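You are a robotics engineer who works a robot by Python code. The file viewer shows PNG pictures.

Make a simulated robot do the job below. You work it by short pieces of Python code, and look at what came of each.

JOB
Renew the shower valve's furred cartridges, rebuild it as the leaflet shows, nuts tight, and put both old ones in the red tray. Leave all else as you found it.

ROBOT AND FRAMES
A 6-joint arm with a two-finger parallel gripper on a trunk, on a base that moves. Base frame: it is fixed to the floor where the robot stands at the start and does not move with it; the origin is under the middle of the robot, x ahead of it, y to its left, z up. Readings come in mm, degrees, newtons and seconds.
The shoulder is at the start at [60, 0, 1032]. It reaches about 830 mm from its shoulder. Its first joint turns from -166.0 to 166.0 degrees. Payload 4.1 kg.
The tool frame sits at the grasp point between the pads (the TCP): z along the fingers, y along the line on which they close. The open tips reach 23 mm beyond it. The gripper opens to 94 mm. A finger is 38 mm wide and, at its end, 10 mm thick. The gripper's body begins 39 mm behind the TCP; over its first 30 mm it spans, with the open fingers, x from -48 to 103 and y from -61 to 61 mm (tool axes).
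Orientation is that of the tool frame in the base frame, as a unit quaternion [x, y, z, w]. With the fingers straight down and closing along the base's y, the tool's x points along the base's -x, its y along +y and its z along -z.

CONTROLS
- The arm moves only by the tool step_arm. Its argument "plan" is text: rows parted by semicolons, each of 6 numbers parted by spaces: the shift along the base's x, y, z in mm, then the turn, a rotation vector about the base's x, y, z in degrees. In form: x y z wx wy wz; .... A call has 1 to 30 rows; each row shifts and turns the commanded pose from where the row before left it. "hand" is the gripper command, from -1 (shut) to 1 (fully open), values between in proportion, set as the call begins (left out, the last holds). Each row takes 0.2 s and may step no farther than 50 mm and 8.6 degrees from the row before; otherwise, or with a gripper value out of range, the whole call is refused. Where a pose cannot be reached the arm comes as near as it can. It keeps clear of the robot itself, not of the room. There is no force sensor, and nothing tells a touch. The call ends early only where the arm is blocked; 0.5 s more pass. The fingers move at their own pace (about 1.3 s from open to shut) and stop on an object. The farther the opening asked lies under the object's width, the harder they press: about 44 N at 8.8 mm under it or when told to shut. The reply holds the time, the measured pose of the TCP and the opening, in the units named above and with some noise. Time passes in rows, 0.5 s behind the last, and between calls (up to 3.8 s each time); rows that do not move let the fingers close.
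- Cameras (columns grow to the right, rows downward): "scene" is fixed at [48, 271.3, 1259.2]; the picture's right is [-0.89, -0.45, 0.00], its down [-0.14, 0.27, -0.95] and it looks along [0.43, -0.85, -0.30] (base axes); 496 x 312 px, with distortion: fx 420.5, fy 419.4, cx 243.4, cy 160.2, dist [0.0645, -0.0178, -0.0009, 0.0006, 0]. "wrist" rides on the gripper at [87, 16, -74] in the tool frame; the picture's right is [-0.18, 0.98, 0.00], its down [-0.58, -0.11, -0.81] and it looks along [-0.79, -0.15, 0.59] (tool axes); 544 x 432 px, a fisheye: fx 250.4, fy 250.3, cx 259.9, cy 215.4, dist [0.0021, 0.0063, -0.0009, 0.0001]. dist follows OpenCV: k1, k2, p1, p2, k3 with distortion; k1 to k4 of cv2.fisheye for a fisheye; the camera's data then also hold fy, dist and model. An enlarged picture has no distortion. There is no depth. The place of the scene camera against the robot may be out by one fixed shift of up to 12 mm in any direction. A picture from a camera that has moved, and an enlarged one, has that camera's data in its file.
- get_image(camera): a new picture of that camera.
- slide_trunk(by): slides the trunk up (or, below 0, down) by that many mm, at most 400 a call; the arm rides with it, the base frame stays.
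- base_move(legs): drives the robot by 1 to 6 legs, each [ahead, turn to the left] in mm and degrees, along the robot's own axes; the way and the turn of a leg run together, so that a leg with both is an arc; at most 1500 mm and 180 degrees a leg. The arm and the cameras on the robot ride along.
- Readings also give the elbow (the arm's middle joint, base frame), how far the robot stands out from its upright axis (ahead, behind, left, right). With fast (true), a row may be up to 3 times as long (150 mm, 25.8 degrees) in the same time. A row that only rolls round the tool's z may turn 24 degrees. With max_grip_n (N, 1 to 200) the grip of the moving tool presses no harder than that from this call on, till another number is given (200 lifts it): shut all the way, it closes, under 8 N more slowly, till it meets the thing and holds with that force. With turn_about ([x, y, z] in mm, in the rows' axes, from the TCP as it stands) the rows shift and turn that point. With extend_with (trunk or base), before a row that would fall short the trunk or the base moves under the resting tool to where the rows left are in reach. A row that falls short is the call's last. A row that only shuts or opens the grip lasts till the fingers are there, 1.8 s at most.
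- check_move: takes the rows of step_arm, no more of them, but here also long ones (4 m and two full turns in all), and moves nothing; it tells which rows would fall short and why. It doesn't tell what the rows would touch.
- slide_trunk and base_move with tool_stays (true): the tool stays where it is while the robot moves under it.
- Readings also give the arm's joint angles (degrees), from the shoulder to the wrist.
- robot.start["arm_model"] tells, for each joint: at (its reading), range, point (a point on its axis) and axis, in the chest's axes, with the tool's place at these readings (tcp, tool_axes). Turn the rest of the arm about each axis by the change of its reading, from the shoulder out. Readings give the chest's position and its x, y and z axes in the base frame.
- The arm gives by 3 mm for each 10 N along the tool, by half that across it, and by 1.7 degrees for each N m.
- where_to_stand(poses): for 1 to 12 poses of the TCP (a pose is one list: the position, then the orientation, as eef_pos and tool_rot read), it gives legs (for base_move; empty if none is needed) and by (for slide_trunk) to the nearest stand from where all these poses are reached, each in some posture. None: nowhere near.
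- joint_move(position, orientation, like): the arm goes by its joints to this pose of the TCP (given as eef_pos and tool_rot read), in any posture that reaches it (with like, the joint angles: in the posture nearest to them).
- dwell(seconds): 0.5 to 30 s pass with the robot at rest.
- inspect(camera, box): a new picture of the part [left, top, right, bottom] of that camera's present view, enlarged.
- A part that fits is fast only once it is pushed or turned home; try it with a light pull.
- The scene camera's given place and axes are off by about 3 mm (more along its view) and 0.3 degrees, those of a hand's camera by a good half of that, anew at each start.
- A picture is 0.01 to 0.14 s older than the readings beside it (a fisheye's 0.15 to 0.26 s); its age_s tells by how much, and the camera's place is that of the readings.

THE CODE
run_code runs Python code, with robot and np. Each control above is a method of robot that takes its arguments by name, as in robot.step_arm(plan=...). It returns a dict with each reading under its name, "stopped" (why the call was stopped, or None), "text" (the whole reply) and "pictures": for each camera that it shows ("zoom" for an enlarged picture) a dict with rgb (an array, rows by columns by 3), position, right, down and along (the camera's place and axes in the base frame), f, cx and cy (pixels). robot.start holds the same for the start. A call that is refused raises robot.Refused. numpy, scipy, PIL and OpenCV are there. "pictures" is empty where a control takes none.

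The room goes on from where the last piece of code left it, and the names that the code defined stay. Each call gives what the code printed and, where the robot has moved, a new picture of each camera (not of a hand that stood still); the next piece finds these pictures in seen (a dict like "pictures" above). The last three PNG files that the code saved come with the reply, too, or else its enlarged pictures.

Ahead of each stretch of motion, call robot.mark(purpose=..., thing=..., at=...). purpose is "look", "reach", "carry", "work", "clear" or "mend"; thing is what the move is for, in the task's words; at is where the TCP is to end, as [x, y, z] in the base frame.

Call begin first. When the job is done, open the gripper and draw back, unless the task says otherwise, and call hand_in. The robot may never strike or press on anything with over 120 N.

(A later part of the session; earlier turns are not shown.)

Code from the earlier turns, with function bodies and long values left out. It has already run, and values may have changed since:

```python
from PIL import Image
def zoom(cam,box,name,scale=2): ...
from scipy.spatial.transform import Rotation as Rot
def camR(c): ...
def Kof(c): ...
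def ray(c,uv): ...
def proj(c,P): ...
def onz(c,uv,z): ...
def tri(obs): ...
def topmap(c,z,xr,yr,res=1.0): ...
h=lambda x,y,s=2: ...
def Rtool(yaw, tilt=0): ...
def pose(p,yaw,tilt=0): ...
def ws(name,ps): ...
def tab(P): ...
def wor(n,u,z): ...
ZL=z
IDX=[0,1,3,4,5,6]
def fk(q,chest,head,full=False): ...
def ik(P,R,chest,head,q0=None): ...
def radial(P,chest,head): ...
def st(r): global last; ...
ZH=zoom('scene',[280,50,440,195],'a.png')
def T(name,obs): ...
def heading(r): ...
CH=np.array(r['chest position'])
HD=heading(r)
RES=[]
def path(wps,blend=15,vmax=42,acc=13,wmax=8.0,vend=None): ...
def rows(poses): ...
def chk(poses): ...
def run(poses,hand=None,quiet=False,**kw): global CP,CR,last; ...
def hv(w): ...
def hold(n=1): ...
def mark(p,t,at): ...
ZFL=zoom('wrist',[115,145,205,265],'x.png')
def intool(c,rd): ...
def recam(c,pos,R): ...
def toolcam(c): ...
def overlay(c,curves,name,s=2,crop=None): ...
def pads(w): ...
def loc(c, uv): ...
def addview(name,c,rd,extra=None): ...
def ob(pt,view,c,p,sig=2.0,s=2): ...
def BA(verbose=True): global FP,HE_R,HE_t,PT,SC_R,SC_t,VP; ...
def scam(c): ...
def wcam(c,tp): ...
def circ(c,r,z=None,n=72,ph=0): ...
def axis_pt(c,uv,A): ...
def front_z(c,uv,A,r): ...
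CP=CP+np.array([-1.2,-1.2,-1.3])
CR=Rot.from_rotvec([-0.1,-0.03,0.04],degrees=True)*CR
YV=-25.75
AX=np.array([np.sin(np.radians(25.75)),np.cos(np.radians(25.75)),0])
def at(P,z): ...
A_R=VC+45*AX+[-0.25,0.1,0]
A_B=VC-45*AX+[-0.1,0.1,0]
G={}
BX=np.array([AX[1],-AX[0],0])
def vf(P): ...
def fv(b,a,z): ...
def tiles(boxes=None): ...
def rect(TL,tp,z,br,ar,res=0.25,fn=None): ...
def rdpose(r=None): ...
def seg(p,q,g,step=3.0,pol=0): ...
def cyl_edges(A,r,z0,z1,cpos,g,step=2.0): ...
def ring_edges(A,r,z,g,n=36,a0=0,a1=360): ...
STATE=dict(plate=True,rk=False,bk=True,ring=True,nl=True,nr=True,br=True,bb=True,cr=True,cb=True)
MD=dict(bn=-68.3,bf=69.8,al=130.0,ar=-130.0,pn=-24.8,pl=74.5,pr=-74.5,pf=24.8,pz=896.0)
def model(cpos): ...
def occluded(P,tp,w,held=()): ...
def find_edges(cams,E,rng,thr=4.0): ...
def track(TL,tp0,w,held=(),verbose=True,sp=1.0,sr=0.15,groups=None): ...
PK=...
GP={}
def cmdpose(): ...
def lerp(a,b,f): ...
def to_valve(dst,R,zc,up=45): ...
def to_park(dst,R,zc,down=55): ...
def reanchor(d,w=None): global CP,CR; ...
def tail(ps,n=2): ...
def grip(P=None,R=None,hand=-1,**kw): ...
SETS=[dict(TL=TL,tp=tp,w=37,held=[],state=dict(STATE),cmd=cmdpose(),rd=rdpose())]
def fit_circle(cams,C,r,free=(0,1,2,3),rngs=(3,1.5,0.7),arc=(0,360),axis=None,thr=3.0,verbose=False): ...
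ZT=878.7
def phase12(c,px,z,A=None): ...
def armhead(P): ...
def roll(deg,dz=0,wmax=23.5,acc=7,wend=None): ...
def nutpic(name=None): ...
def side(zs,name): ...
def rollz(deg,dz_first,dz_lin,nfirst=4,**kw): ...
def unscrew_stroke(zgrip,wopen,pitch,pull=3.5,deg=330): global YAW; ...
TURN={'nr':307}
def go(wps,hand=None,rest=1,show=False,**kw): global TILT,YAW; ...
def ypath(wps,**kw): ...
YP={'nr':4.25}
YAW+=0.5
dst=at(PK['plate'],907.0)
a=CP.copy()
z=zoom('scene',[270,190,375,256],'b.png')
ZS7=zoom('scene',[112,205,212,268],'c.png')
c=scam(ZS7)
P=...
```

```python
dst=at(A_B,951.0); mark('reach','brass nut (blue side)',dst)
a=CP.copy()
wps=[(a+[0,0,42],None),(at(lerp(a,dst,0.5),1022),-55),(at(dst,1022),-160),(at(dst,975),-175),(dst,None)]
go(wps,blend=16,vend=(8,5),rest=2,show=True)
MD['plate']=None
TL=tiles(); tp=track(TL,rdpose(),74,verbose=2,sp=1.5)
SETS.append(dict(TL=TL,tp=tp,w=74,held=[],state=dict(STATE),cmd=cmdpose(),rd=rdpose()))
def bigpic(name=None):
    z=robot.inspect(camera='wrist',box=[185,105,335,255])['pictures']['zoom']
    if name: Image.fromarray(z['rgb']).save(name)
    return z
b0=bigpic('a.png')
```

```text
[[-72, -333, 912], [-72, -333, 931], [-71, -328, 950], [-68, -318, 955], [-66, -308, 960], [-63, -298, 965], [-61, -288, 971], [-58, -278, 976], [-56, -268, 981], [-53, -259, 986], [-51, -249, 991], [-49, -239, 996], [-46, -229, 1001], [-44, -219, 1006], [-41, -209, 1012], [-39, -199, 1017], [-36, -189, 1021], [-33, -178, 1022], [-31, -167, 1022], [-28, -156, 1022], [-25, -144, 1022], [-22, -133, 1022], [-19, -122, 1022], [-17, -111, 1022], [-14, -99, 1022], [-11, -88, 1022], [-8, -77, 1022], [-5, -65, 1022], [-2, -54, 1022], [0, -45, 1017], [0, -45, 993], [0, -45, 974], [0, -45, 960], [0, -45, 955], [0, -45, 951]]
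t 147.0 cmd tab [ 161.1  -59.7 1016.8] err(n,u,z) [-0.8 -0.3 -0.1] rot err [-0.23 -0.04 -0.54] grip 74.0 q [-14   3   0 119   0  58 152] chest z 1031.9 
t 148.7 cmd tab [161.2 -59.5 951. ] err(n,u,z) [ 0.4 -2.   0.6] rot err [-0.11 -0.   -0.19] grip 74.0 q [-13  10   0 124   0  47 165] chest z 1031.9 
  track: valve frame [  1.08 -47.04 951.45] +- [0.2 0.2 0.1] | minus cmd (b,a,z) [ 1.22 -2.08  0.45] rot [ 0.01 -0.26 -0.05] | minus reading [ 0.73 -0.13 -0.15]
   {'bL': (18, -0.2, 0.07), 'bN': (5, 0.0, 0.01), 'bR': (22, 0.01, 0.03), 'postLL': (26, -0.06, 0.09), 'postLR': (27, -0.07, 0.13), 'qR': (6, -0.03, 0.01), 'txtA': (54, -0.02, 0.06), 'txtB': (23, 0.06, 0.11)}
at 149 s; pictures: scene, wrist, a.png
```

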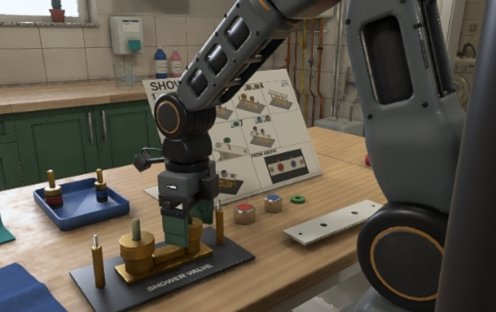

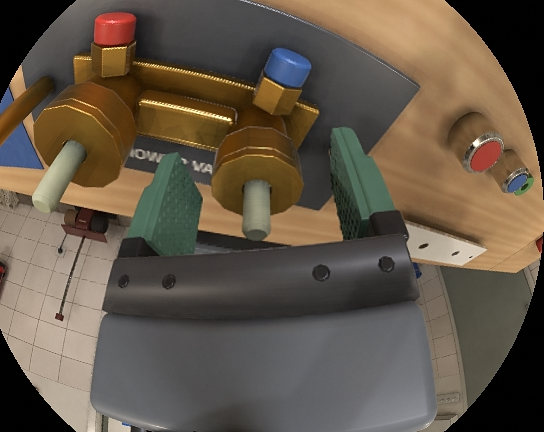

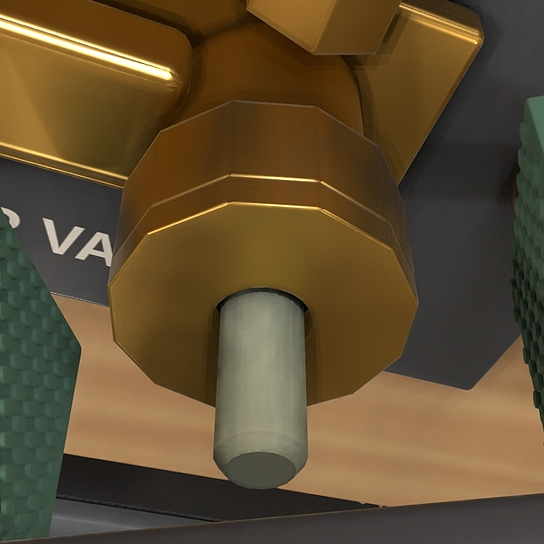

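```python
grip(CP+1.2*AX-0.7*BX)
b0=bigpic()
mark('work','brass nut (blue side)',CP)
run(roll(48,0.2,wmax=12,acc=5)); YAW+=48
b1=bigpic(); side([b0,b1],'a.png')
```

```text
t 150.1 cmd tab [160.5 -58.3 951. ] err(n,u,z) [-0.  -1.4  1.1] rot err [-0.11 -0.   -0.19] grip 43.0 q [-14  10   0 124   0  47 165] chest z 1031.9 
t 151.8 cmd tab [160.5 -58.3 951.2] err(n,u,z) [ 0.3 -1.8  1.3] rot err [-0.1  -0.05 -0.43] grip 43.0 q [-14  10   0 124   0  47 117] chest z 1031.9
at 152 s; pictures: scene, wrist, a.png
```

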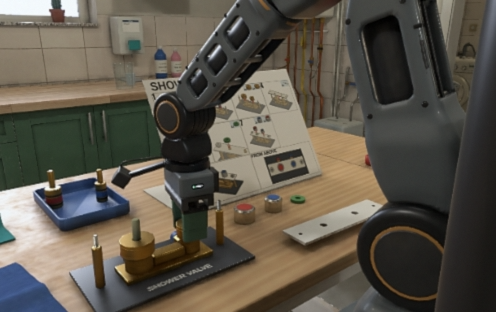

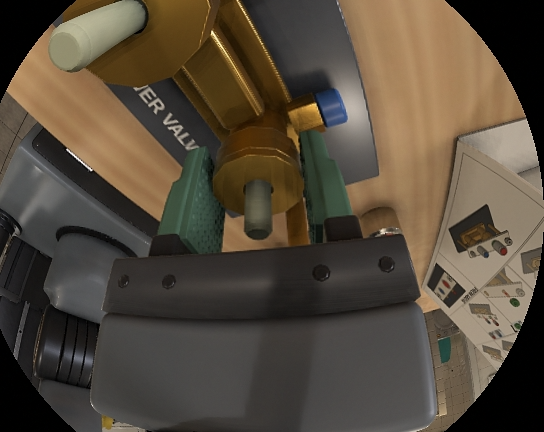

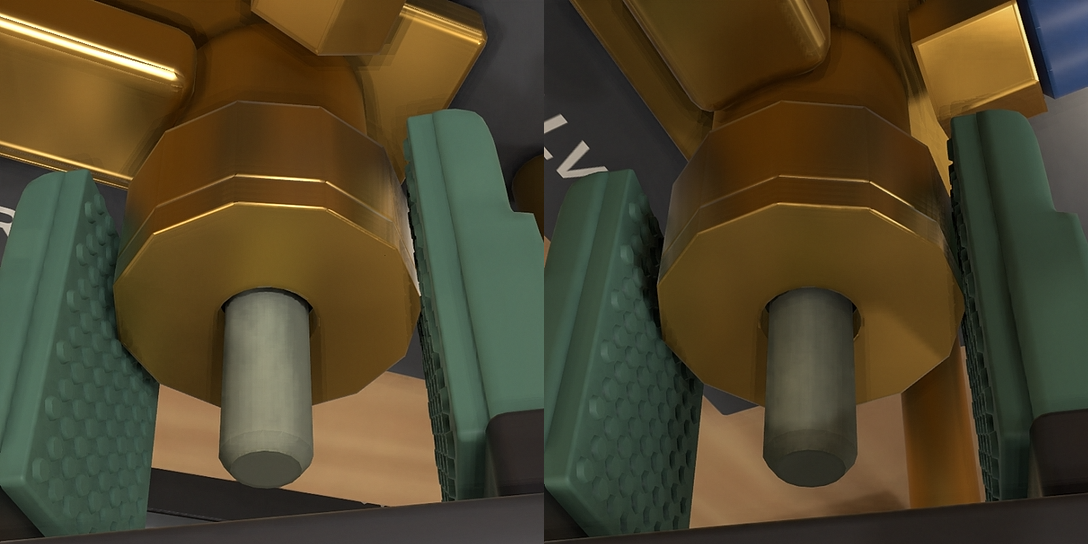

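```python
run(tail(rollz(282,4.0,1.2,nfirst=10),1)); YAW+=282; TURN['bb']=330
b2=bigpic(); side([b0,b2],'a.png')
for b in (b0,b2): print(fit_circle([toolcam(b)],[0,0,-19.3],4.0,free=(1,2)))
```

```text
t 155.3 cmd tab [160.5 -58.3 956.4] err(n,u,z) [ 0.4 -1.5 -2.9] rot err [ 0.05  0.22 -0.18] grip 43.0 q [ -14   10    0  124    0   47 -165] chest z 1031.9 
[  0.     0.22 -18.6    4.  ]
[  0.    -0.73 -17.22   4.  ]
at 155 s; pictures: scene, wrist, a.png
```

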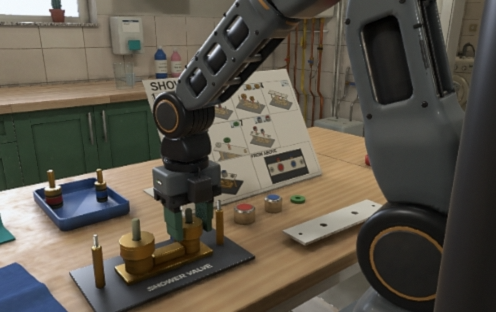

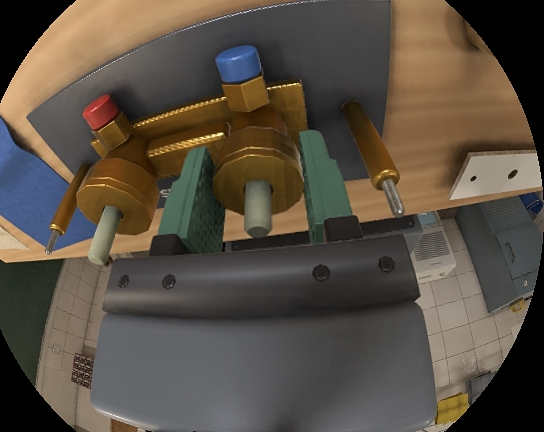

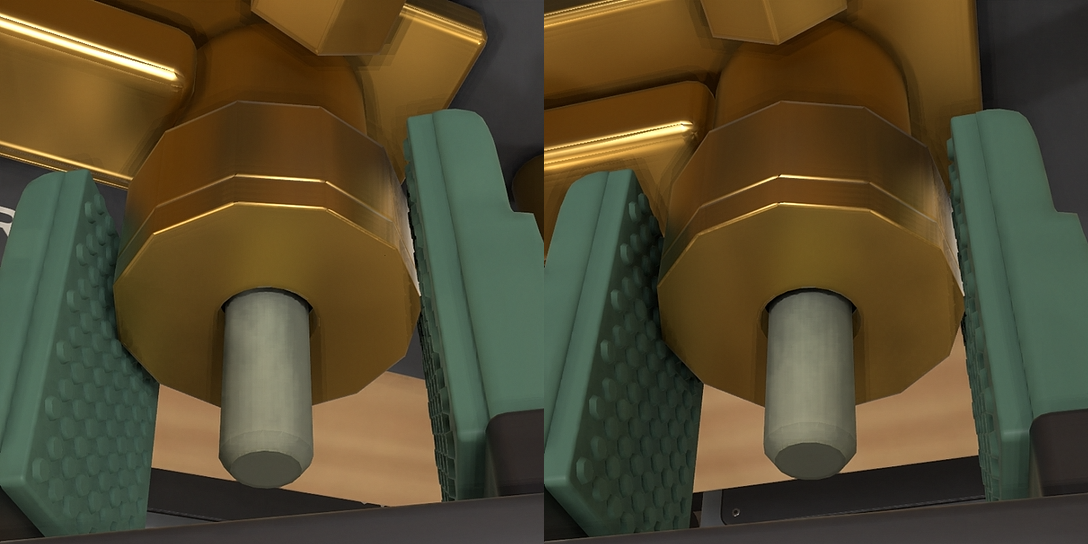

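```python
zg=952.4; pics=[]
for k in range(3):
    unscrew_stroke(zg,54,1.5,pull=5.5,deg=327.3); TURN['bb']+=327.3; zg+=1.36
    pics.append(bigpic())
    if RES[-1]['e'][2]>-2.0: print('free?'); break
side(pics[-2:],'a.png'); print(TURN)
```

```text
t 164.6 cmd tab [160.5 -58.3 959.3] err(n,u,z) [ 1.6 -0.3 -5.2] rot err [0.14 0.09 0.04] grip 43.0 q [ -14    9    0  124    0   47 -166] chest z 1031.9 
t 173.7 cmd tab [160.5 -58.3 960.6] err(n,u,z) [-0.4 -0.7 -5.3] rot err [ 0.09 -0.14 -0.54] grip 43.4 q [ -14    9    0  124    0   47 -165] chest z 1031.9 
t 182.7 cmd tab [160.5 -58.3 962. ] err(n,u,z) [ 1.8 -1.   1.3] rot err [-0.06  0.25 -0.18] grip 43.2 q [ -14    8    0  123    0   49 -165] chest z 1033.0 
free?
{'nr': 1297, 'nl': 1298, 'bb': 1311.8999999999999}
at 183 s; pictures: scene, wrist, a.png
```

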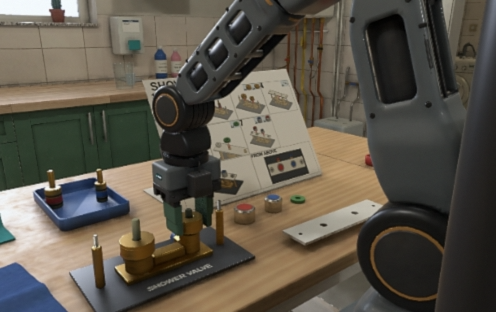

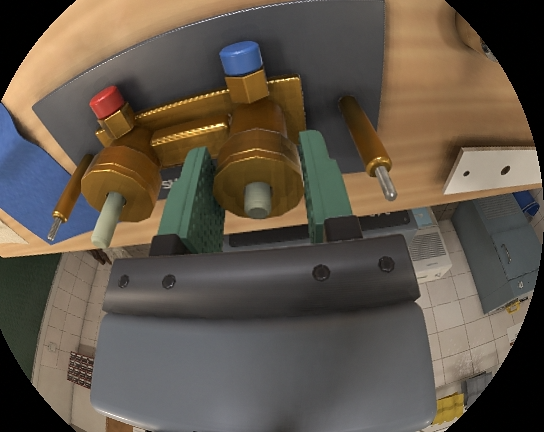

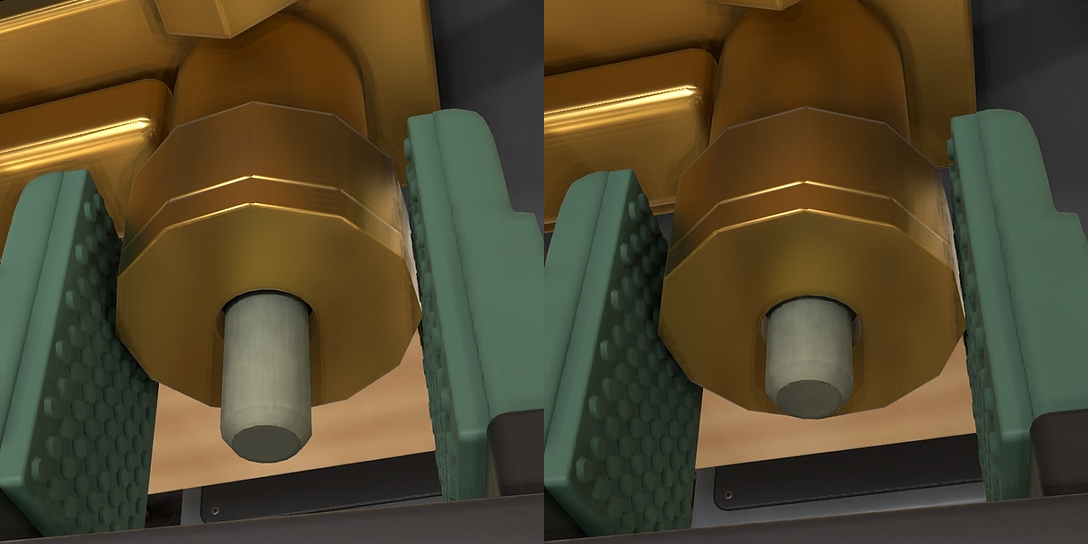

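```python
PK['bb']=wor(156,-308,0); PK['br']=wor(156,-222,0); STATE['bb']=False; G['bb']=pics[-1]
print(fit_circle([toolcam(G['bb'])],[0,0,4.0],7.0,free=(0,1,2),arc=(-70,70)),onz(toolcam(G['bb']),(266,322),4.0),YAW)
dst=at(PK['bb'],ZT+25.3); mark('carry','brass nut (blue side)',dst)
a=CP.copy(); YP['bb']=YV
go([(at(A_B,1022),None),(at(lerp(a,dst,0.5),1018),70),(dst+[0,0,55],YV),(dst,None)],blend=14,acc=8,vend=(8,5),show=True)
GP['bb']=CP.copy(); d0=bigpic()
mark('clear','brass nut (blue side)',CP+[0,0,40])
run(hold(),hand=hv(61)); d1=bigpic(); side([d0,d1],'a.png'); G['bb_rel']=d1
```

```text
[-4.13 -0.49  8.42  7.  ] [2.42 0.14 4.  ] 155
[[-1, -44, 966], [-1, -44, 978], [0, -44, 998], [0, -47, 1022], [0, -58, 1022], [0, -69, 1021], [0, -81, 1021], [0, -93, 1020], [0, -105, 1020], [0, -117, 1020], [1, -129, 1019], [1, -141, 1019], [1, -153, 1019], [1, -165, 1018], [1, -176, 1015], [1, -187, 1010], [1, -197, 1004], [2, -208, 999], [2, -219, 994], [2, -229, 989], [2, -240, 984], [2, -251, 979], [2, -261, 974], [2, -272, 969], [3, -282, 964], [3, -291, 960], [3, -294, 939], [3, -294, 922], [3, -294, 913], [3, -294, 908], [3, -294, 904]]
t 189.0 cmd tab [ 156.  -308.   907.6] err(n,u,z) [-2.2 -1.9  3.1] rot err [-0.08 -0.34 -0.02] grip 43.2 q [ 26  18   0 121   0  41 -24] chest z 1033.0 
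t 189.6 cmd tab [ 156. -308.  904.] err(n,u,z) [-1.1 -2.3  1.2] rot err [-0.08 -0.34 -0.02] grip 43.2 q [ 26  19   0 121   0  40 -24] chest z 1033.0 
t 190.3 cmd tab [ 156. -308.  904.] err(n,u,z) [-1.1 -2.3  1.2] rot err [-0.08 -0.34 -0.02] grip 61.1 q [ 26  19   0 121   0  40 -24] chest z 1033.0
at 190 s; pictures: scene, wrist, a.png
```

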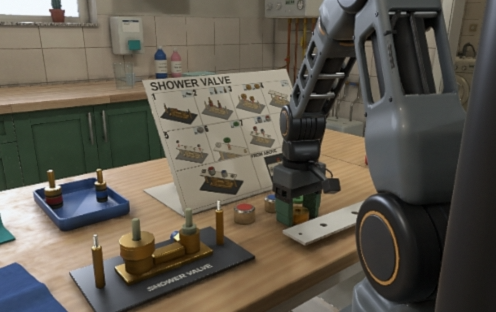

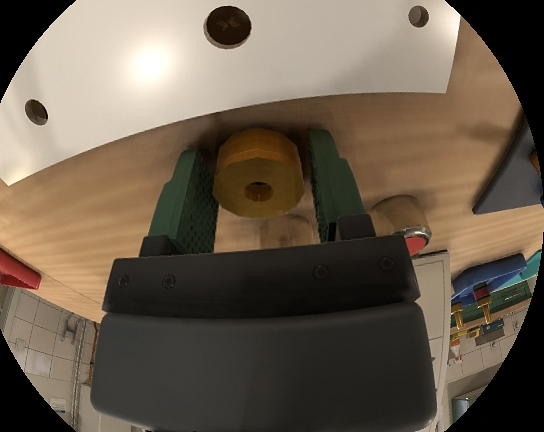

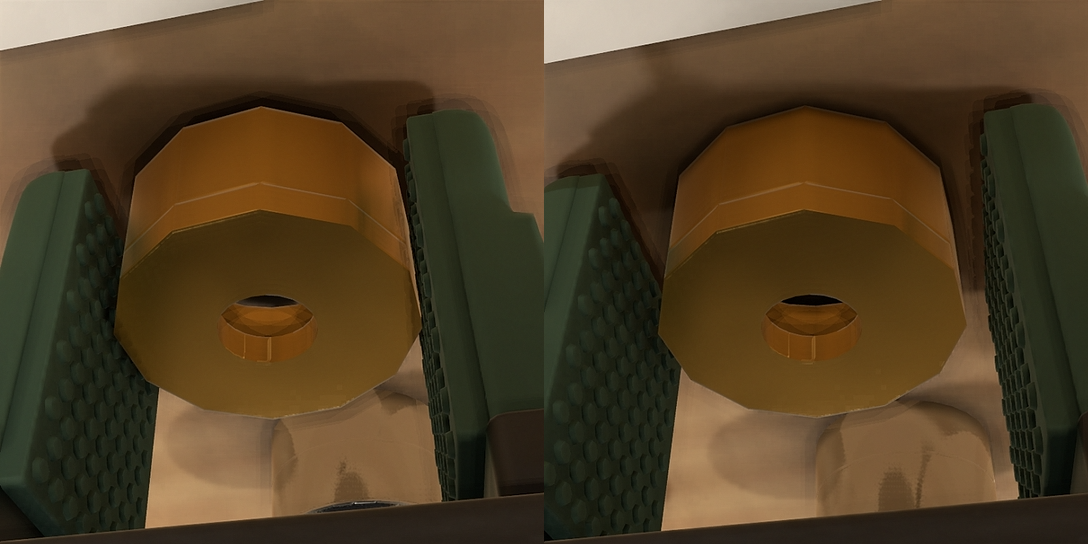

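```python
dst=at(A_R+1.0*AX,951.0); mark('reach','brass nut (red side)',dst)
a=CP.copy()
go([(a+[0,0,48],None),(at(lerp(a,dst,0.42),1026),-80),(at(dst,1026),-160.5),(dst,None)],blend=16,vend=(8,5),rest=2,show=True)
TL=tiles(); tp=track(TL,rdpose(),61,verbose=2,sp=1.5)
SETS.append(dict(TL=TL,tp=tp,w=61,held=[],state=dict(STATE),cmd=cmdpose(),rd=rdpose()))
b0=bigpic('a.png')
```

```text
[[3, -294, 910], [3, -294, 929], [3, -287, 955], [2, -266, 966], [2, -245, 977], [2, -223, 988], [2, -202, 999], [2, -181, 1010], [2, -160, 1021], [1, -139, 1026], [1, -120, 1026], [1, -100, 1026], [1, -80, 1026], [1, -60, 1026], [0, -41, 1026], [0, -21, 1026], [0, -1, 1026], [0, 19, 1026], [0, 38, 1026], [0, 46, 998], [0, 46, 973], [0, 46, 960], [0, 46, 955], [0, 46, 951]]
t 195.6 cmd tab [164.   31.4 951. ] err(n,u,z) [-0.4  0.2  0.6] rot err [-0.11 -0.02 -0.05] grip 61.1 q [-27  15   0 116   0  49 163] chest z 1033.0 
  track: valve frame [  1.47  46.02 952.32] +- [0.4 0.3 0.3] | minus cmd (b,a,z) [1.73 0.04 1.32] rot [-0.18 -0.13 -0.07] | minus reading [ 2.16 -0.16  0.72]
   {'bL': (45, -0.25, 0.13), 'bN': (5, 0.16, 0.09), 'bR': (22, 0.01, 0.02), 'postLL': (27, -0.1, 0.03), 'postLR': (27, 0.06, 0.07)}
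at 196 s; pictures: scene, wrist, a.png
```

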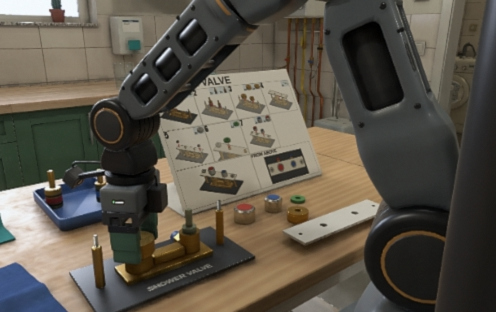

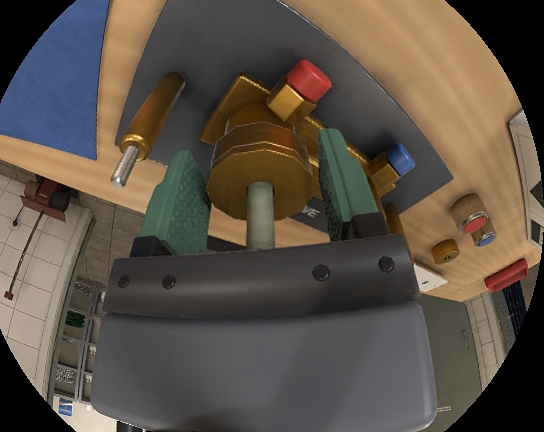

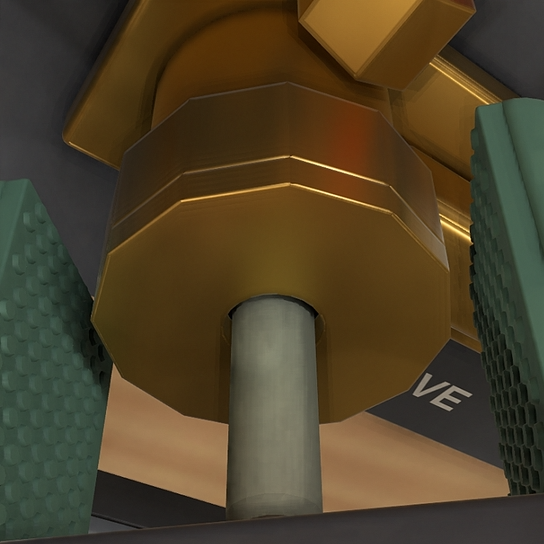

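```python
grip(CP-0.7*BX-0.5*AX)
mark('work','brass nut (red side)',CP)
run(roll(330,2.4,acc=5)); YAW+=330; TURN['br']=330
pics=[bigpic()]; zg=952.4
for k,pull in enumerate((1.0,4.5,5.5)):
    unscrew_stroke(zg,61,1.5,pull=pull); TURN['br']+=330; zg+=1.37
    pics.append(bigpic())
    if k>0 and RES[-1]['e'][2]>-1.5: print('free?'); break
side([pics[0],pics[-1]],'a.png'); print(TURN)
```

```text
t 197.0 cmd tab [163.3  30.9 951. ] err(n,u,z) [ 1.8 -1.6  2.1] rot err [-0.23 -0.04 -0.05] grip 51.1 q [-26  15   0 117   0  48 163] chest z 1033.0 
t 201.1 cmd tab [163.3  30.9 953.4] err(n,u,z) [-0.2 -1.3  1.2] rot err [-0.46  0.04 -0.4 ] grip 51.1 q [ -27   15    0  116    0   49 -166] chest z 1033.0 
t 210.9 cmd tab [163.3  30.9 954.8] err(n,u,z) [ 0.  -0.6  1.5] rot err [-0.11  0.01 -0.28] grip 49.9 q [ -26   14    0  116    0   49 -167] chest z 1033.0 
t 220.0 cmd tab [163.3  30.9 959.6] err(n,u,z) [-1.3 -0.7 -3.7] rot err [ 0.02  0.23 -0.52] grip 50.0 q [ -26   14    0  117    0   49 -167] chest z 1031.8 
t 229.3 cmd tab [163.3  30.9 962. ] err(n,u,z) [-0.3 -1.1  1.9] rot err [-0.21  0.25 -0.28] grip 51.1 q [ -26   13    0  116    0   51 -167] chest z 1032.4 
free?
{'nr': 1297, 'nl': 1298, 'bb': 1311.8999999999999, 'br': 1320}
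at 229 s; pictures: scene, wrist, a.png
```

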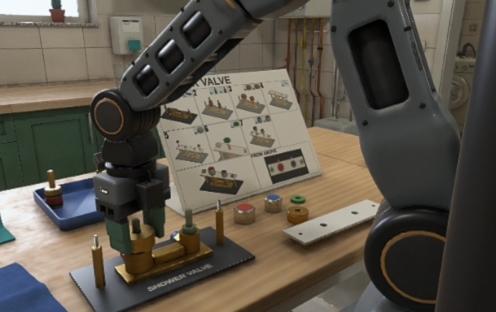

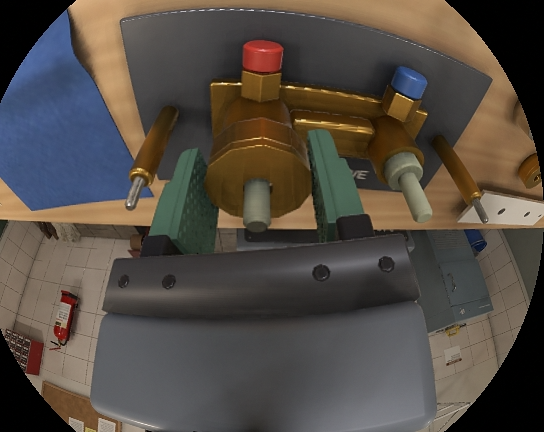

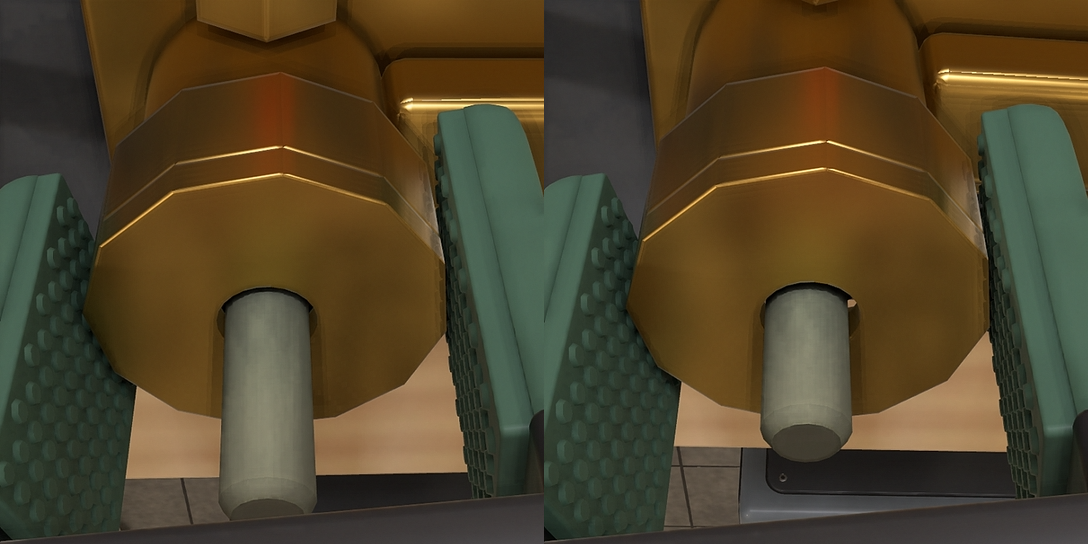

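```python
STATE['br']=False; G['br']=pics[-1]
dst=at(PK['br'],905.8); mark('carry','brass nut (red side)',dst)
a=CP.copy(); YP['br']=YV
go([(at(A_R,1030),None),(at(lerp(a,dst,0.66),1024),55),(dst+[0,0,62],YV),(dst,None)],blend=14,acc=8,vend=(8,5),rest=0,show=True)
GP['br']=CP.copy(); d0=bigpic()
mark('clear','brass nut (red side)',CP+[0,0,40])
run(hold(),hand=hv(63)); d1=bigpic(); side([d0,d1],'a.png'); G['br_rel']=d1
ZS8=zoom('scene',[112,205,212,268],'c.png')
```

```text
[[-1, 45, 966], [-1, 45, 978], [-1, 45, 998], [0, 45, 1026], [0, 34, 1030], [0, 23, 1029], [0, 11, 1029], [0, -1, 1028], [0, -13, 1028], [0, -25, 1027], [0, -37, 1027], [0, -49, 1027], [0, -61, 1026], [0, -73, 1026], [0, -85, 1025], [0, -97, 1025], [0, -109, 1024], [0, -121, 1024], [0, -130, 1019], [0, -139, 1013], [0, -147, 1007], [0, -156, 1001], [0, -165, 996], [0, -174, 990], [0, -182, 984], [0, -191, 978], [0, -200, 973], [0, -207, 966], [0, -208, 941], [0, -208, 924], [0, -208, 914], [0, -208, 909], [0, -208, 906]]
t 235.7 cmd tab [ 156. -222.  924.] err(n,u,z) [-0.4 -3.   3.6] rot err [ 0.22 -0.05 -0.27] grip 51.1 q [ 13  12   0 126   0  42 -12] chest z 1032.4 
t 236.6 cmd tab [ 156.  -222.   905.8] err(n,u,z) [ 0.6 -1.5  1.4] rot err [ 0.11 -0.03 -0.15] grip 51.1 q [ 13  15   0 127   0  39 -12] chest z 1032.4 
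t 237.4 cmd tab [ 156.  -222.   905.8] err(n,u,z) [ 0.2 -3.1  2.8] rot err [ 0.09 -0.14 -0.15] grip 63.3 q [ 13  15   0 127   0  39 -12] chest z 1032.4
at 237 s; pictures: scene, wrist, a.png, c.png
```

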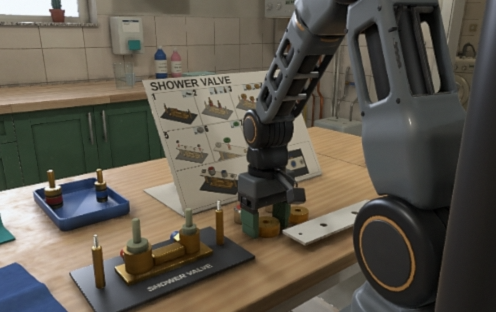

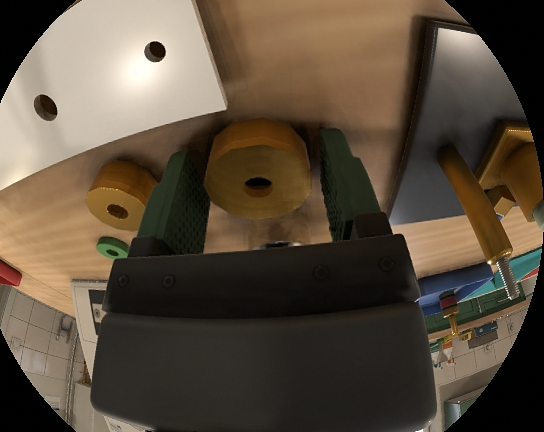

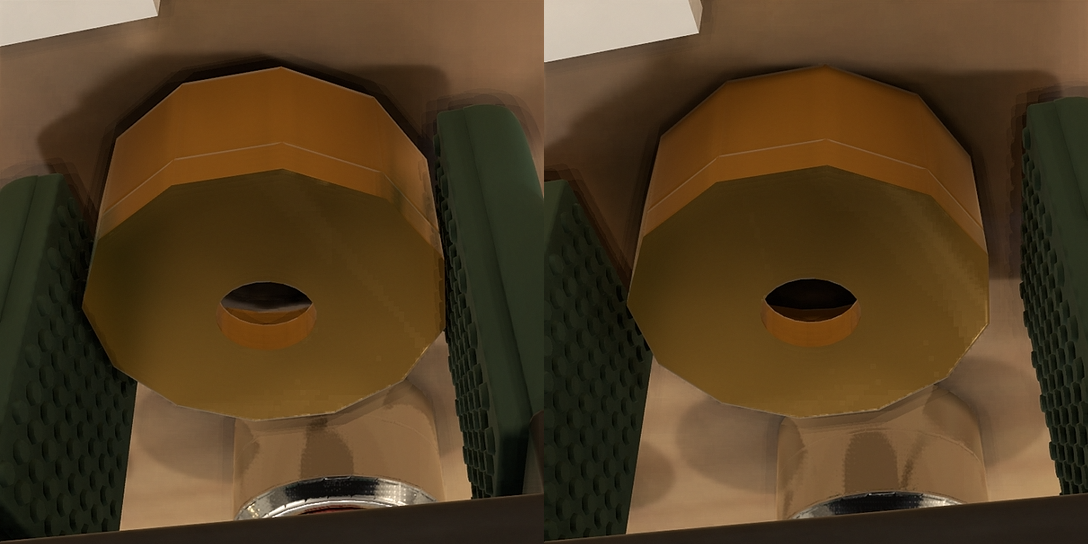

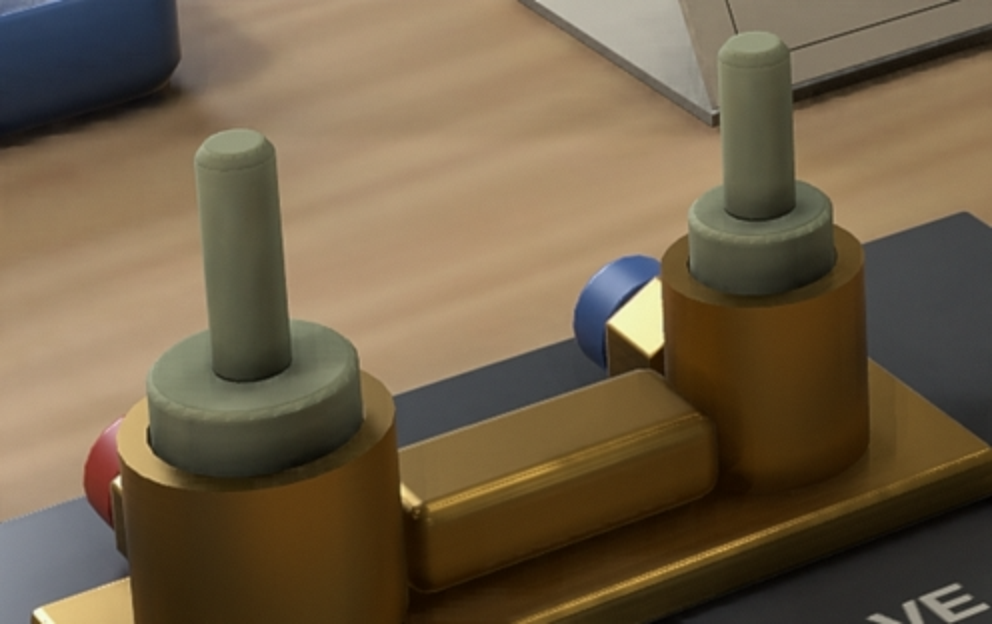

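```python
c=scam(ZS8)
print('body tops',axis_pt(c,h(253,367),A_R),axis_pt(c,h(760,208),A_B),'housing front',front_z(c,h(268,491),A_R,21),front_z(c,h(770,308),A_B,17))
cL=wcam(ZL,VP['W0']); cH=scam(ZH); cF=wcam(ZFL,VP['W2'])
for n,obs in dict(nearL=[(cH,(706,510)),(cL,(305,895))],farR=[(cH,(685,407)),(cL,(145,995))],farL=[(cL,(455,1036)),(cF,(950,920))],nearR=[(cH,(863,447)),(cF,(40,742))],labelTL=[(cH,(753,497)),(cL,(197,866))]).items():
    P,e=tri([(cc,h(*p)) for cc,p in obs]); print(n,tab(P),e)
for zr in (905,910):
    print(zr,[tab(onz(cc,h(*p),zr)).round().tolist() for cc,p in [(cL,(305,895)),(cL,(455,1036)),(cL,(145,995)),(cF,(950,920)),(cF,(40,742)),(cH,(706,510)),(cH,(685,407)),(cH,(863,447))]])
for name,p,t in [('red bore',at(A_R,972.5),36),('red up',at(A_R,1060),36),('blue bore',at(A_B,972.5),32),('s1',wor(240,-748,957),36),('s1',wor(240,-748,957),38),('s1up',wor(240,-748,1000),38),('s2',wor(182,-745,957),32),('s2',wor(182,-745,1000),32),('new r',at(PT['rstem'],958),34),('new r',at(PT['rstem'],1000),34),('new b',at(PT['bstem'],958),24),('new b',at(PT['bstem'],1000),24)]:
    y,rr=radial(p,CH,HD); q,e=ik(p,Rtool(y,t),CH,HD); print(name,t,'yaw %.1f r %.0f'%(y,rr),q.round(),'%.1f'%e)
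```

```text
body tops (-0.1335318821254083, 941.0772346227222) (0.13143352465913977, 941.1384923107059) housing front 931.1775943364261 931.4156745897612
nearL [ 159.3  -718.91  901.81] [2.3, 2.3]
farR [ 290.42 -913.01  904.01] [1.2, 1.2]
farL [ 291.73 -721.25  905.89] [0.6, 0.6]
nearR [ 161.13 -917.79  903.4 ] [1.1, 1.1]
labelTL [ 151.57 -761.54  902.34] [0.8, 0.8]
905 [[159.0, -715.0, 905.0], [292.0, -722.0, 905.0], [291.0, -912.0, 905.0], [295.0, -723.0, 905.0], [161.0, -916.0, 905.0], [151.0, -708.0, 905.0], [286.0, -908.0, 905.0], [157.0, -910.0, 905.0]]
910 [[154.0, -707.0, 910.0], [284.0, -714.0, 910.0], [283.0, -901.0, 910.0], [286.0, -718.0, 910.0], [155.0, -909.0, 910.0], [143.0, -694.0, 910.0], [277.0, -891.0, 910.0], [149.0, -893.0, 910.0]]
red bore 36 yaw 2.3 r 391 [-26.   0. 138.   0.   6.  -0.] 0.0
red up 36 yaw 2.3 r 391 [-26. -10. 131.   0.  23.  -0.] 0.0
blue bore 32 yaw -10.5 r 358 [-13.  -5. 142.   0.  11.  -0.] 0.0
s1 36 yaw -78.7 r 741 [55. 66. 35.  0. 43. -0.] 0.0
s1 38 yaw -78.7 r 741 [55. 64. 40.  0. 39. -0.] 0.0
s1up 38 yaw -78.7 r 741 [55. 62. 35.  0. 45. -0.] 0.0
s2 32 yaw -82.4 r 706 [58. 57. 51.  0. 41. -0.] 0.0
s2 32 yaw -82.4 r 706 [58. 55. 47.  0. 46. -0.] 0.0
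new r 34 yaw -8.5 r 734 [-15.  65.  36.   0.  45.  -0.] 0.0
new r 34 yaw -8.5 r 734 [-15.  64.  30.   0.  52.  -0.] 0.0
new b 24 yaw -15.0 r 684 [-9. 56. 50.  0. 50. -0.] 0.0
new b 24 yaw -15.0 r 684 [-9. 54. 46.  0. 56. -0.] 0.0
at 237 s; pictures: none, as the robot has not moved
```

```python
SH=CH+Rot.from_euler('z',HD,degrees=True).apply([60,0,0])
def polar(hd,r,z): return np.array([SH[0]+r*np.cos(np.radians(hd)),SH[1]+r*np.sin(np.radians(hd)),z])
def qpath(ps):
    q=np.array(last['joint angles'])[IDX]; o=[]
    for p,R in ps:
        q,e=ik(p,R,CH,HD,q); o.append(np.r_[q,e].round().astype(int).tolist())
    return o
YR=armhead(A_R); YB=armhead(A_B)
dst=at(A_R+0.5*AX,972.3); a=CP.copy()
mid=at(lerp(a,dst,0.42),1030)
wps=[(a+[0,0,52],None,0),(mid,armhead(mid),14),(at(dst,1035),YR,36),(dst,YR,36)]
ps,_,_=ypath(wps,blend=18,vend=(10,5)); print([vf(p).round().astype(int).tolist() for p,_ in ps]); print(qpath(ps)); chk(ps)
```

```text
[[0, -208, 913], [0, -208, 933], [0, -199, 963], [0, -165, 987], [0, -130, 1011], [0, -93, 1030], [0, -53, 1032], [0, -13, 1033], [0, 26, 1034], [0, 45, 1014], [0, 45, 991], [0, 45, 982], [0, 45, 977], [0, 45, 972]]
[[13, 14, 127, 0, 40, -11, 0], [13, 11, 126, 0, 43, -11, 0], [12, 7, 125, 0, 47, -11, 0], [6, 1, 127, 1, 46, -8, 0], [1, -4, 128, 1, 45, -4, 0], [-6, -7, 129, 0, 43, 0, 0], [-12, -9, 131, 1, 37, -1, 0], [-18, -9, 133, 2, 29, -1, 0], [-24, -9, 134, 1, 22, 0, 0], [-26, -6, 136, 0, 14, 0, 0], [-26, -3, 137, 0, 9, 0, 0], [-26, -1, 138, 0, 7, 0, 0], [-26, -1, 138, 0, 6, 0, 0], [-26, 0, 138, 0, 6, 0, 0]]
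14 rows: every row is in reach
at 237 s; pictures: scene, wrist
```

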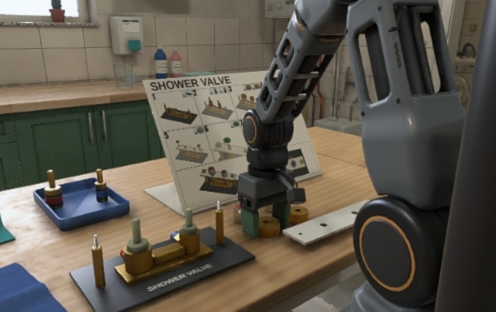

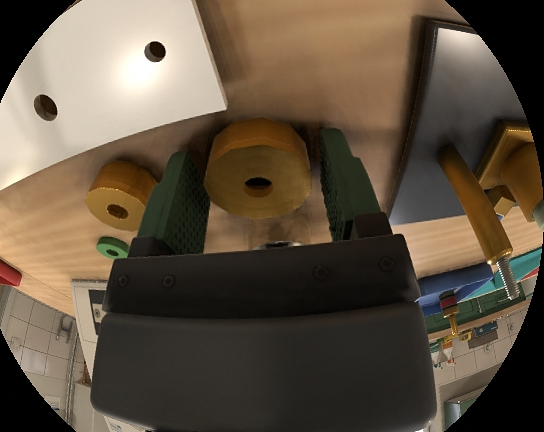

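```python
mid=at(lerp(a,dst,0.36),1030)
mark('reach','old cartridge (red side)',dst)
go([(a+[0,0,78],None,0),(mid,armhead(mid),12),(at(dst,1035),YR,36),(dst,YR,36)],blend=18,vend=(10,5),rest=2,show=True)
TL=tiles(); tp=track(TL,rdpose(),63,verbose=2,sp=1.5)
z=zoom('wrist',[150,40,370,260],'a.png',1)
z2=zoom('scene',[95,195,185,275],'b.png',1); side([z,z2],'a.png')
```

```text
[[0, -208, 912], [0, -208, 930], [0, -208, 961], [0, -190, 993], [0, -154, 1011], [0, -118, 1028], [0, -79, 1031], [0, -41, 1032], [0, -3, 1033], [0, 35, 1034], [0, 45, 1009], [0, 45, 989], [0, 45, 981], [0, 45, 976], [0, 45, 972]]
t 240.9 cmd tab [164.   30.9 972.3] err(n,u,z) [ 0.4 -1.4  3.2] rot err [ 0.41  0.01 -0.29] grip 63.3 q [-26   0   0 138   2   6  -2] chest z 1032.4 
  track: valve frame [ -0.43  43.14 974.55] +- [0.1 0.1 0.1] | minus cmd (b,a,z) [-0.16 -2.34  2.25] rot [ 0.45  0.06 -0.34] | minus reading [-0.65 -0.92 -0.95]
   {'bF': (8, -0.08, 0.03), 'bL': (38, -0.27, 0.06), 'bR': (11, 0.18, 0.03), 'postLL': (17, 0.05, 0.04), 'postLR': (27, 0.0, 0.03), 'postRR': (20, -0.08, 0.02), 'qL': (13, -0.0, 0.01), 'qR': (16, -0.51, 0.02), 'txtA': (78, -0.05, 0.14), 'txtB': (43, -0.24, 0.1)}
at 241 s; pictures: scene, wrist, b.png, a.png
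```

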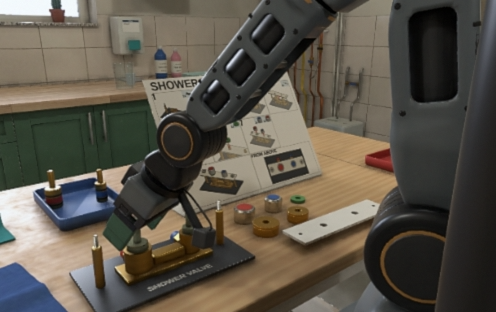

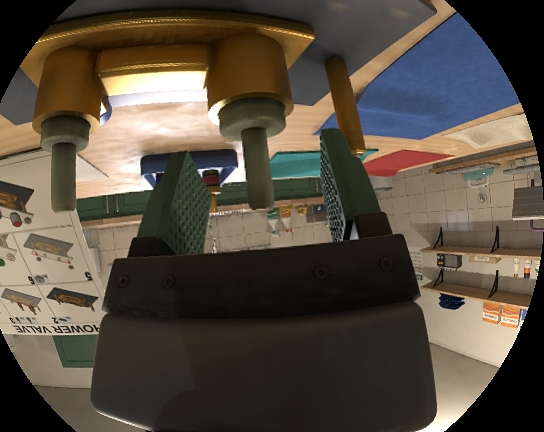

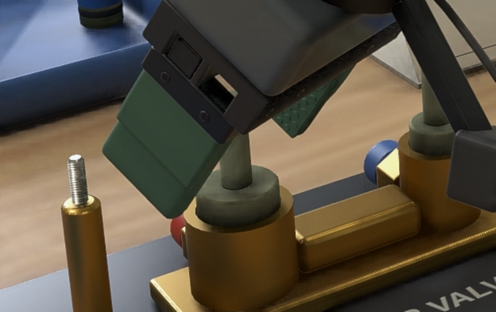

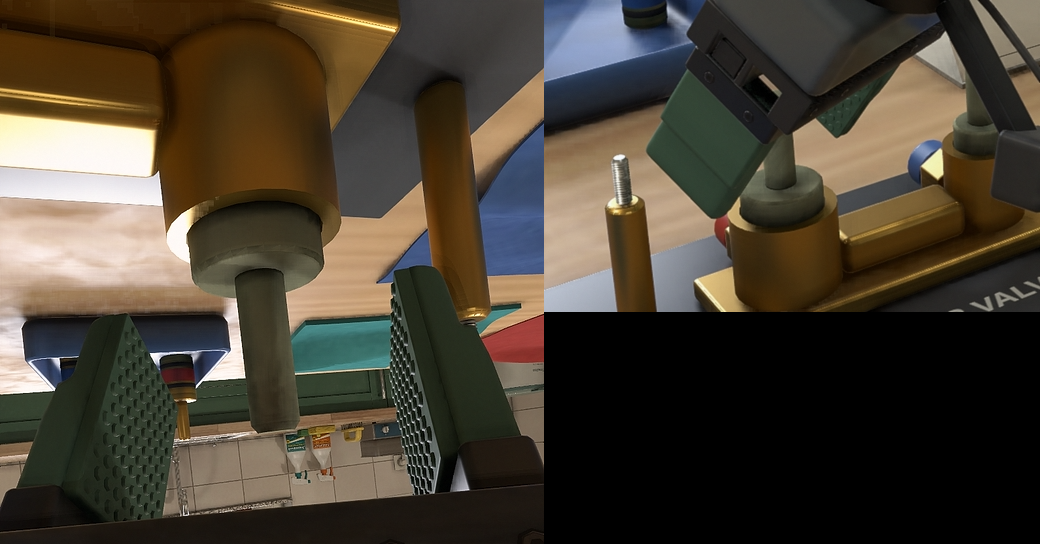

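```python
SETS.append(dict(TL=TL,tp=tp,w=63,held=[],state=dict(STATE),cmd=cmdpose(),rd=rdpose()))
grip(CP+1.7*AX+[0,0,-1.2])
TL=tiles(); tp=track(TL,rdpose(),11,verbose=1,sp=1.5); TP_OLD_R=tp; CMD_OLD_R=CP.copy()
SETS.append(dict(TL=TL,tp=tp,w=11,held=[],state=dict(STATE),cmd=cmdpose(),rd=rdpose()))
G['oldr']=zoom('wrist',[190,70,330,240],'x.png',1)
mark('work','old cartridge (red side)',CP+[0,0,45])
go([(CP+[0,0,14],None)],vmax=4,acc=3,rest=1)
z=zoom('wrist',[190,70,330,240],'x.png',1); side([G['oldr'],z],'x.png')
```

```text
t 241.9 cmd tab [164.   32.6 971.1] err(n,u,z) [ 1.  -0.9  3.1] rot err [ 0.34 -0.1  -0.43] grip 11.8 q [-26   0   0 138   0   6   0] chest z 1032.4 
  track: valve frame [ -0.52  45.26 973.13] +- [0.1 0.1 0.1] | minus cmd (b,a,z) [-0.25 -1.92  2.03] rot [ 0.48 -0.08 -0.45] | minus reading [-1.31 -1.08 -1.07]
t 243.2 cmd tab [164.   32.6 985.1] err(n,u,z) [ 0.3 -0.2  2.8] rot err [ 0.3   0.12 -0.32] grip 10.8 q [-26  -2   0 137   0   9   1] chest z 1032.4
at 243 s; pictures: scene, wrist, x.png
```

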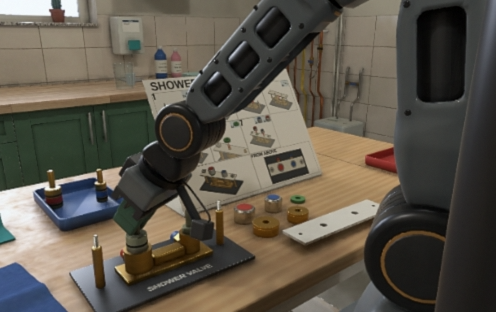

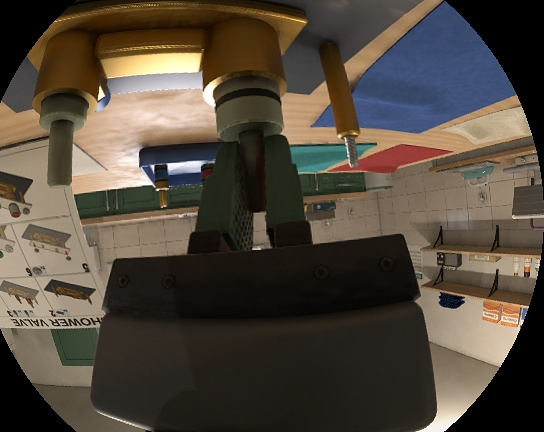

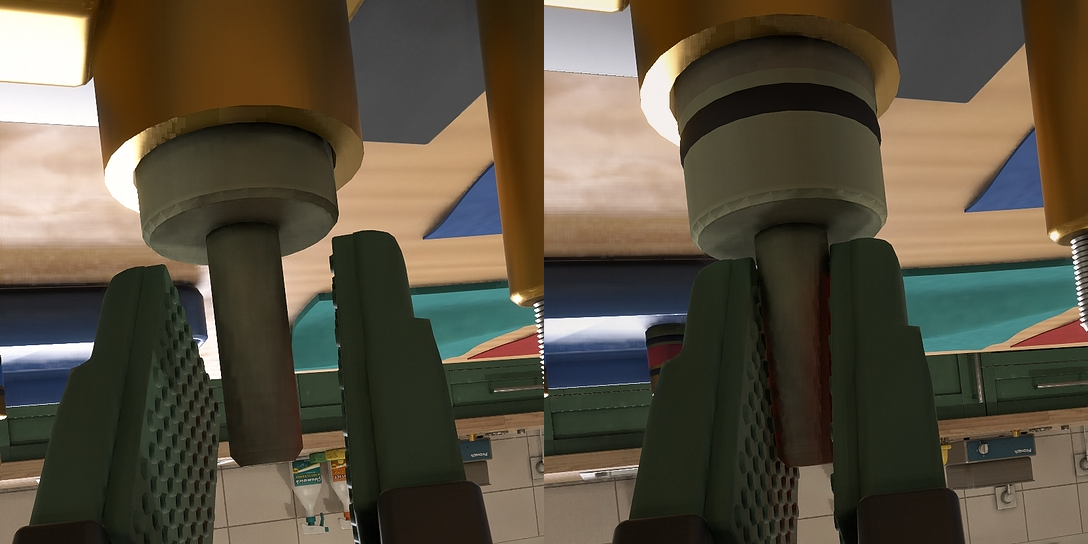

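```python
def radwps(pts,tilt,n=6,t0=None):
    o=[]; p=pts[0]
    for q in pts[1:]:
        k=max(1,int(np.ceil(np.linalg.norm((q-p)[:2])/60)))
        for i in range(1,k+1): x=lerp(p,q,i/k); o.append([x,armhead(x),tilt])
        p=q
    if t0 is not None:
        for i,w in enumerate(o): w[2]=lerp(t0,tilt,(i+1)/len(o))
    return [tuple(w) for w in o]
CP=CP+np.array([0,0,1.2])-0.8*AX
STATE['cr']=False
S1_=wor(243,-757,0); a=CP.copy()
mark('carry','old cartridge (red side)',at(S1_,958))
wps=[(at(a,1066),None,36)]+radwps([at(a,1066),wor(185,-170,1062),wor(238,-700,1005),at(S1_,1000)],36)+[(at(S1_,972),armhead(S1_),36)]
ps,_,_=ypath(wps,blend=16,acc=9,vmax=44); print([tab(p).round().astype(int).tolist() for p,_ in ps]); print(qpath(ps)[::3]); chk(ps)
```

```text
[[164, 32, 991], [164, 32, 1004], [164, 32, 1025], [164, 31, 1055], [167, 0, 1065], [172, -43, 1065], [176, -85, 1064], [181, -127, 1063], [185, -169, 1062], [189, -212, 1058], [193, -254, 1053], [198, -296, 1048], [202, -338, 1044], [206, -380, 1039], [210, -422, 1035], [214, -464, 1030], [219, -506, 1026], [223, -548, 1021], [227, -590, 1017], [231, -632, 1012], [235, -674, 1008], [239, -712, 1004], [242, -742, 1001], [243, -757, 990], [243, -757, 977], [243, -757, 972]]
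[[-27, -3, 137, -1, 9, 1, 0], [-26, -10, 132, 0, 22, 1, 0], [-9, -15, 135, 0, 24, 0, 0], [10, -12, 133, 0, 23, 0, 0], [27, -1, 125, 0, 20, 0, 0], [39, 13, 110, 0, 21, 0, 0], [47, 30, 87, 0, 27, 0, 0], [53, 53, 50, 0, 41, 0, 0], [55, 72, 19, 0, 52, 0, 0]]
26 rows: every row is in reach
at 243 s; pictures: scene, wrist
```

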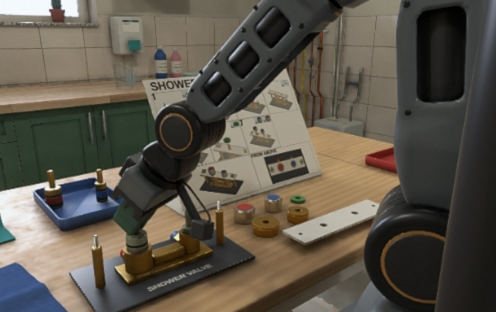

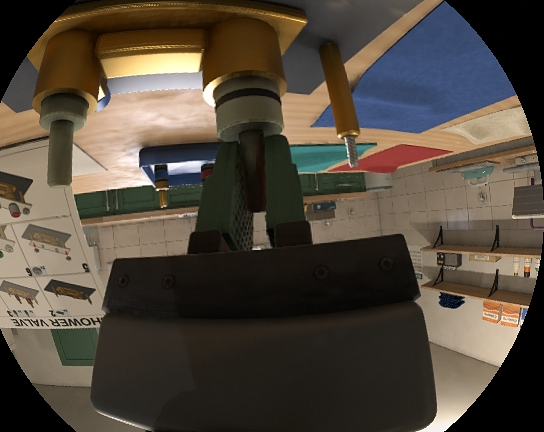

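```python
S1_=wor(236,-753,0)
wps=[(at(a,1066),None,36)]+radwps([at(a,1066),wor(185,-170,1062),wor(231,-690,1000),at(S1_,994)],36)+[(at(S1_,970),armhead(S1_),36)]
go(wps,blend=16,acc=9,vmax=44,rest=2)
z=zoom('wrist',[130,20,390,250],'a.png',1)
z2=zoom('scene',[365,110,455,185],'b.png',1)
```

```text
t 248.7 cmd tab [ 236. -753.  970.] err(n,u,z) [ 1.  -2.2  0.6] rot err [ 0.19 -0.27 -0.38] grip 10.8 q [55 67  0 30  0 47  0] chest z 1032.4
at 249 s; pictures: scene, wrist, a.png, b.png
```

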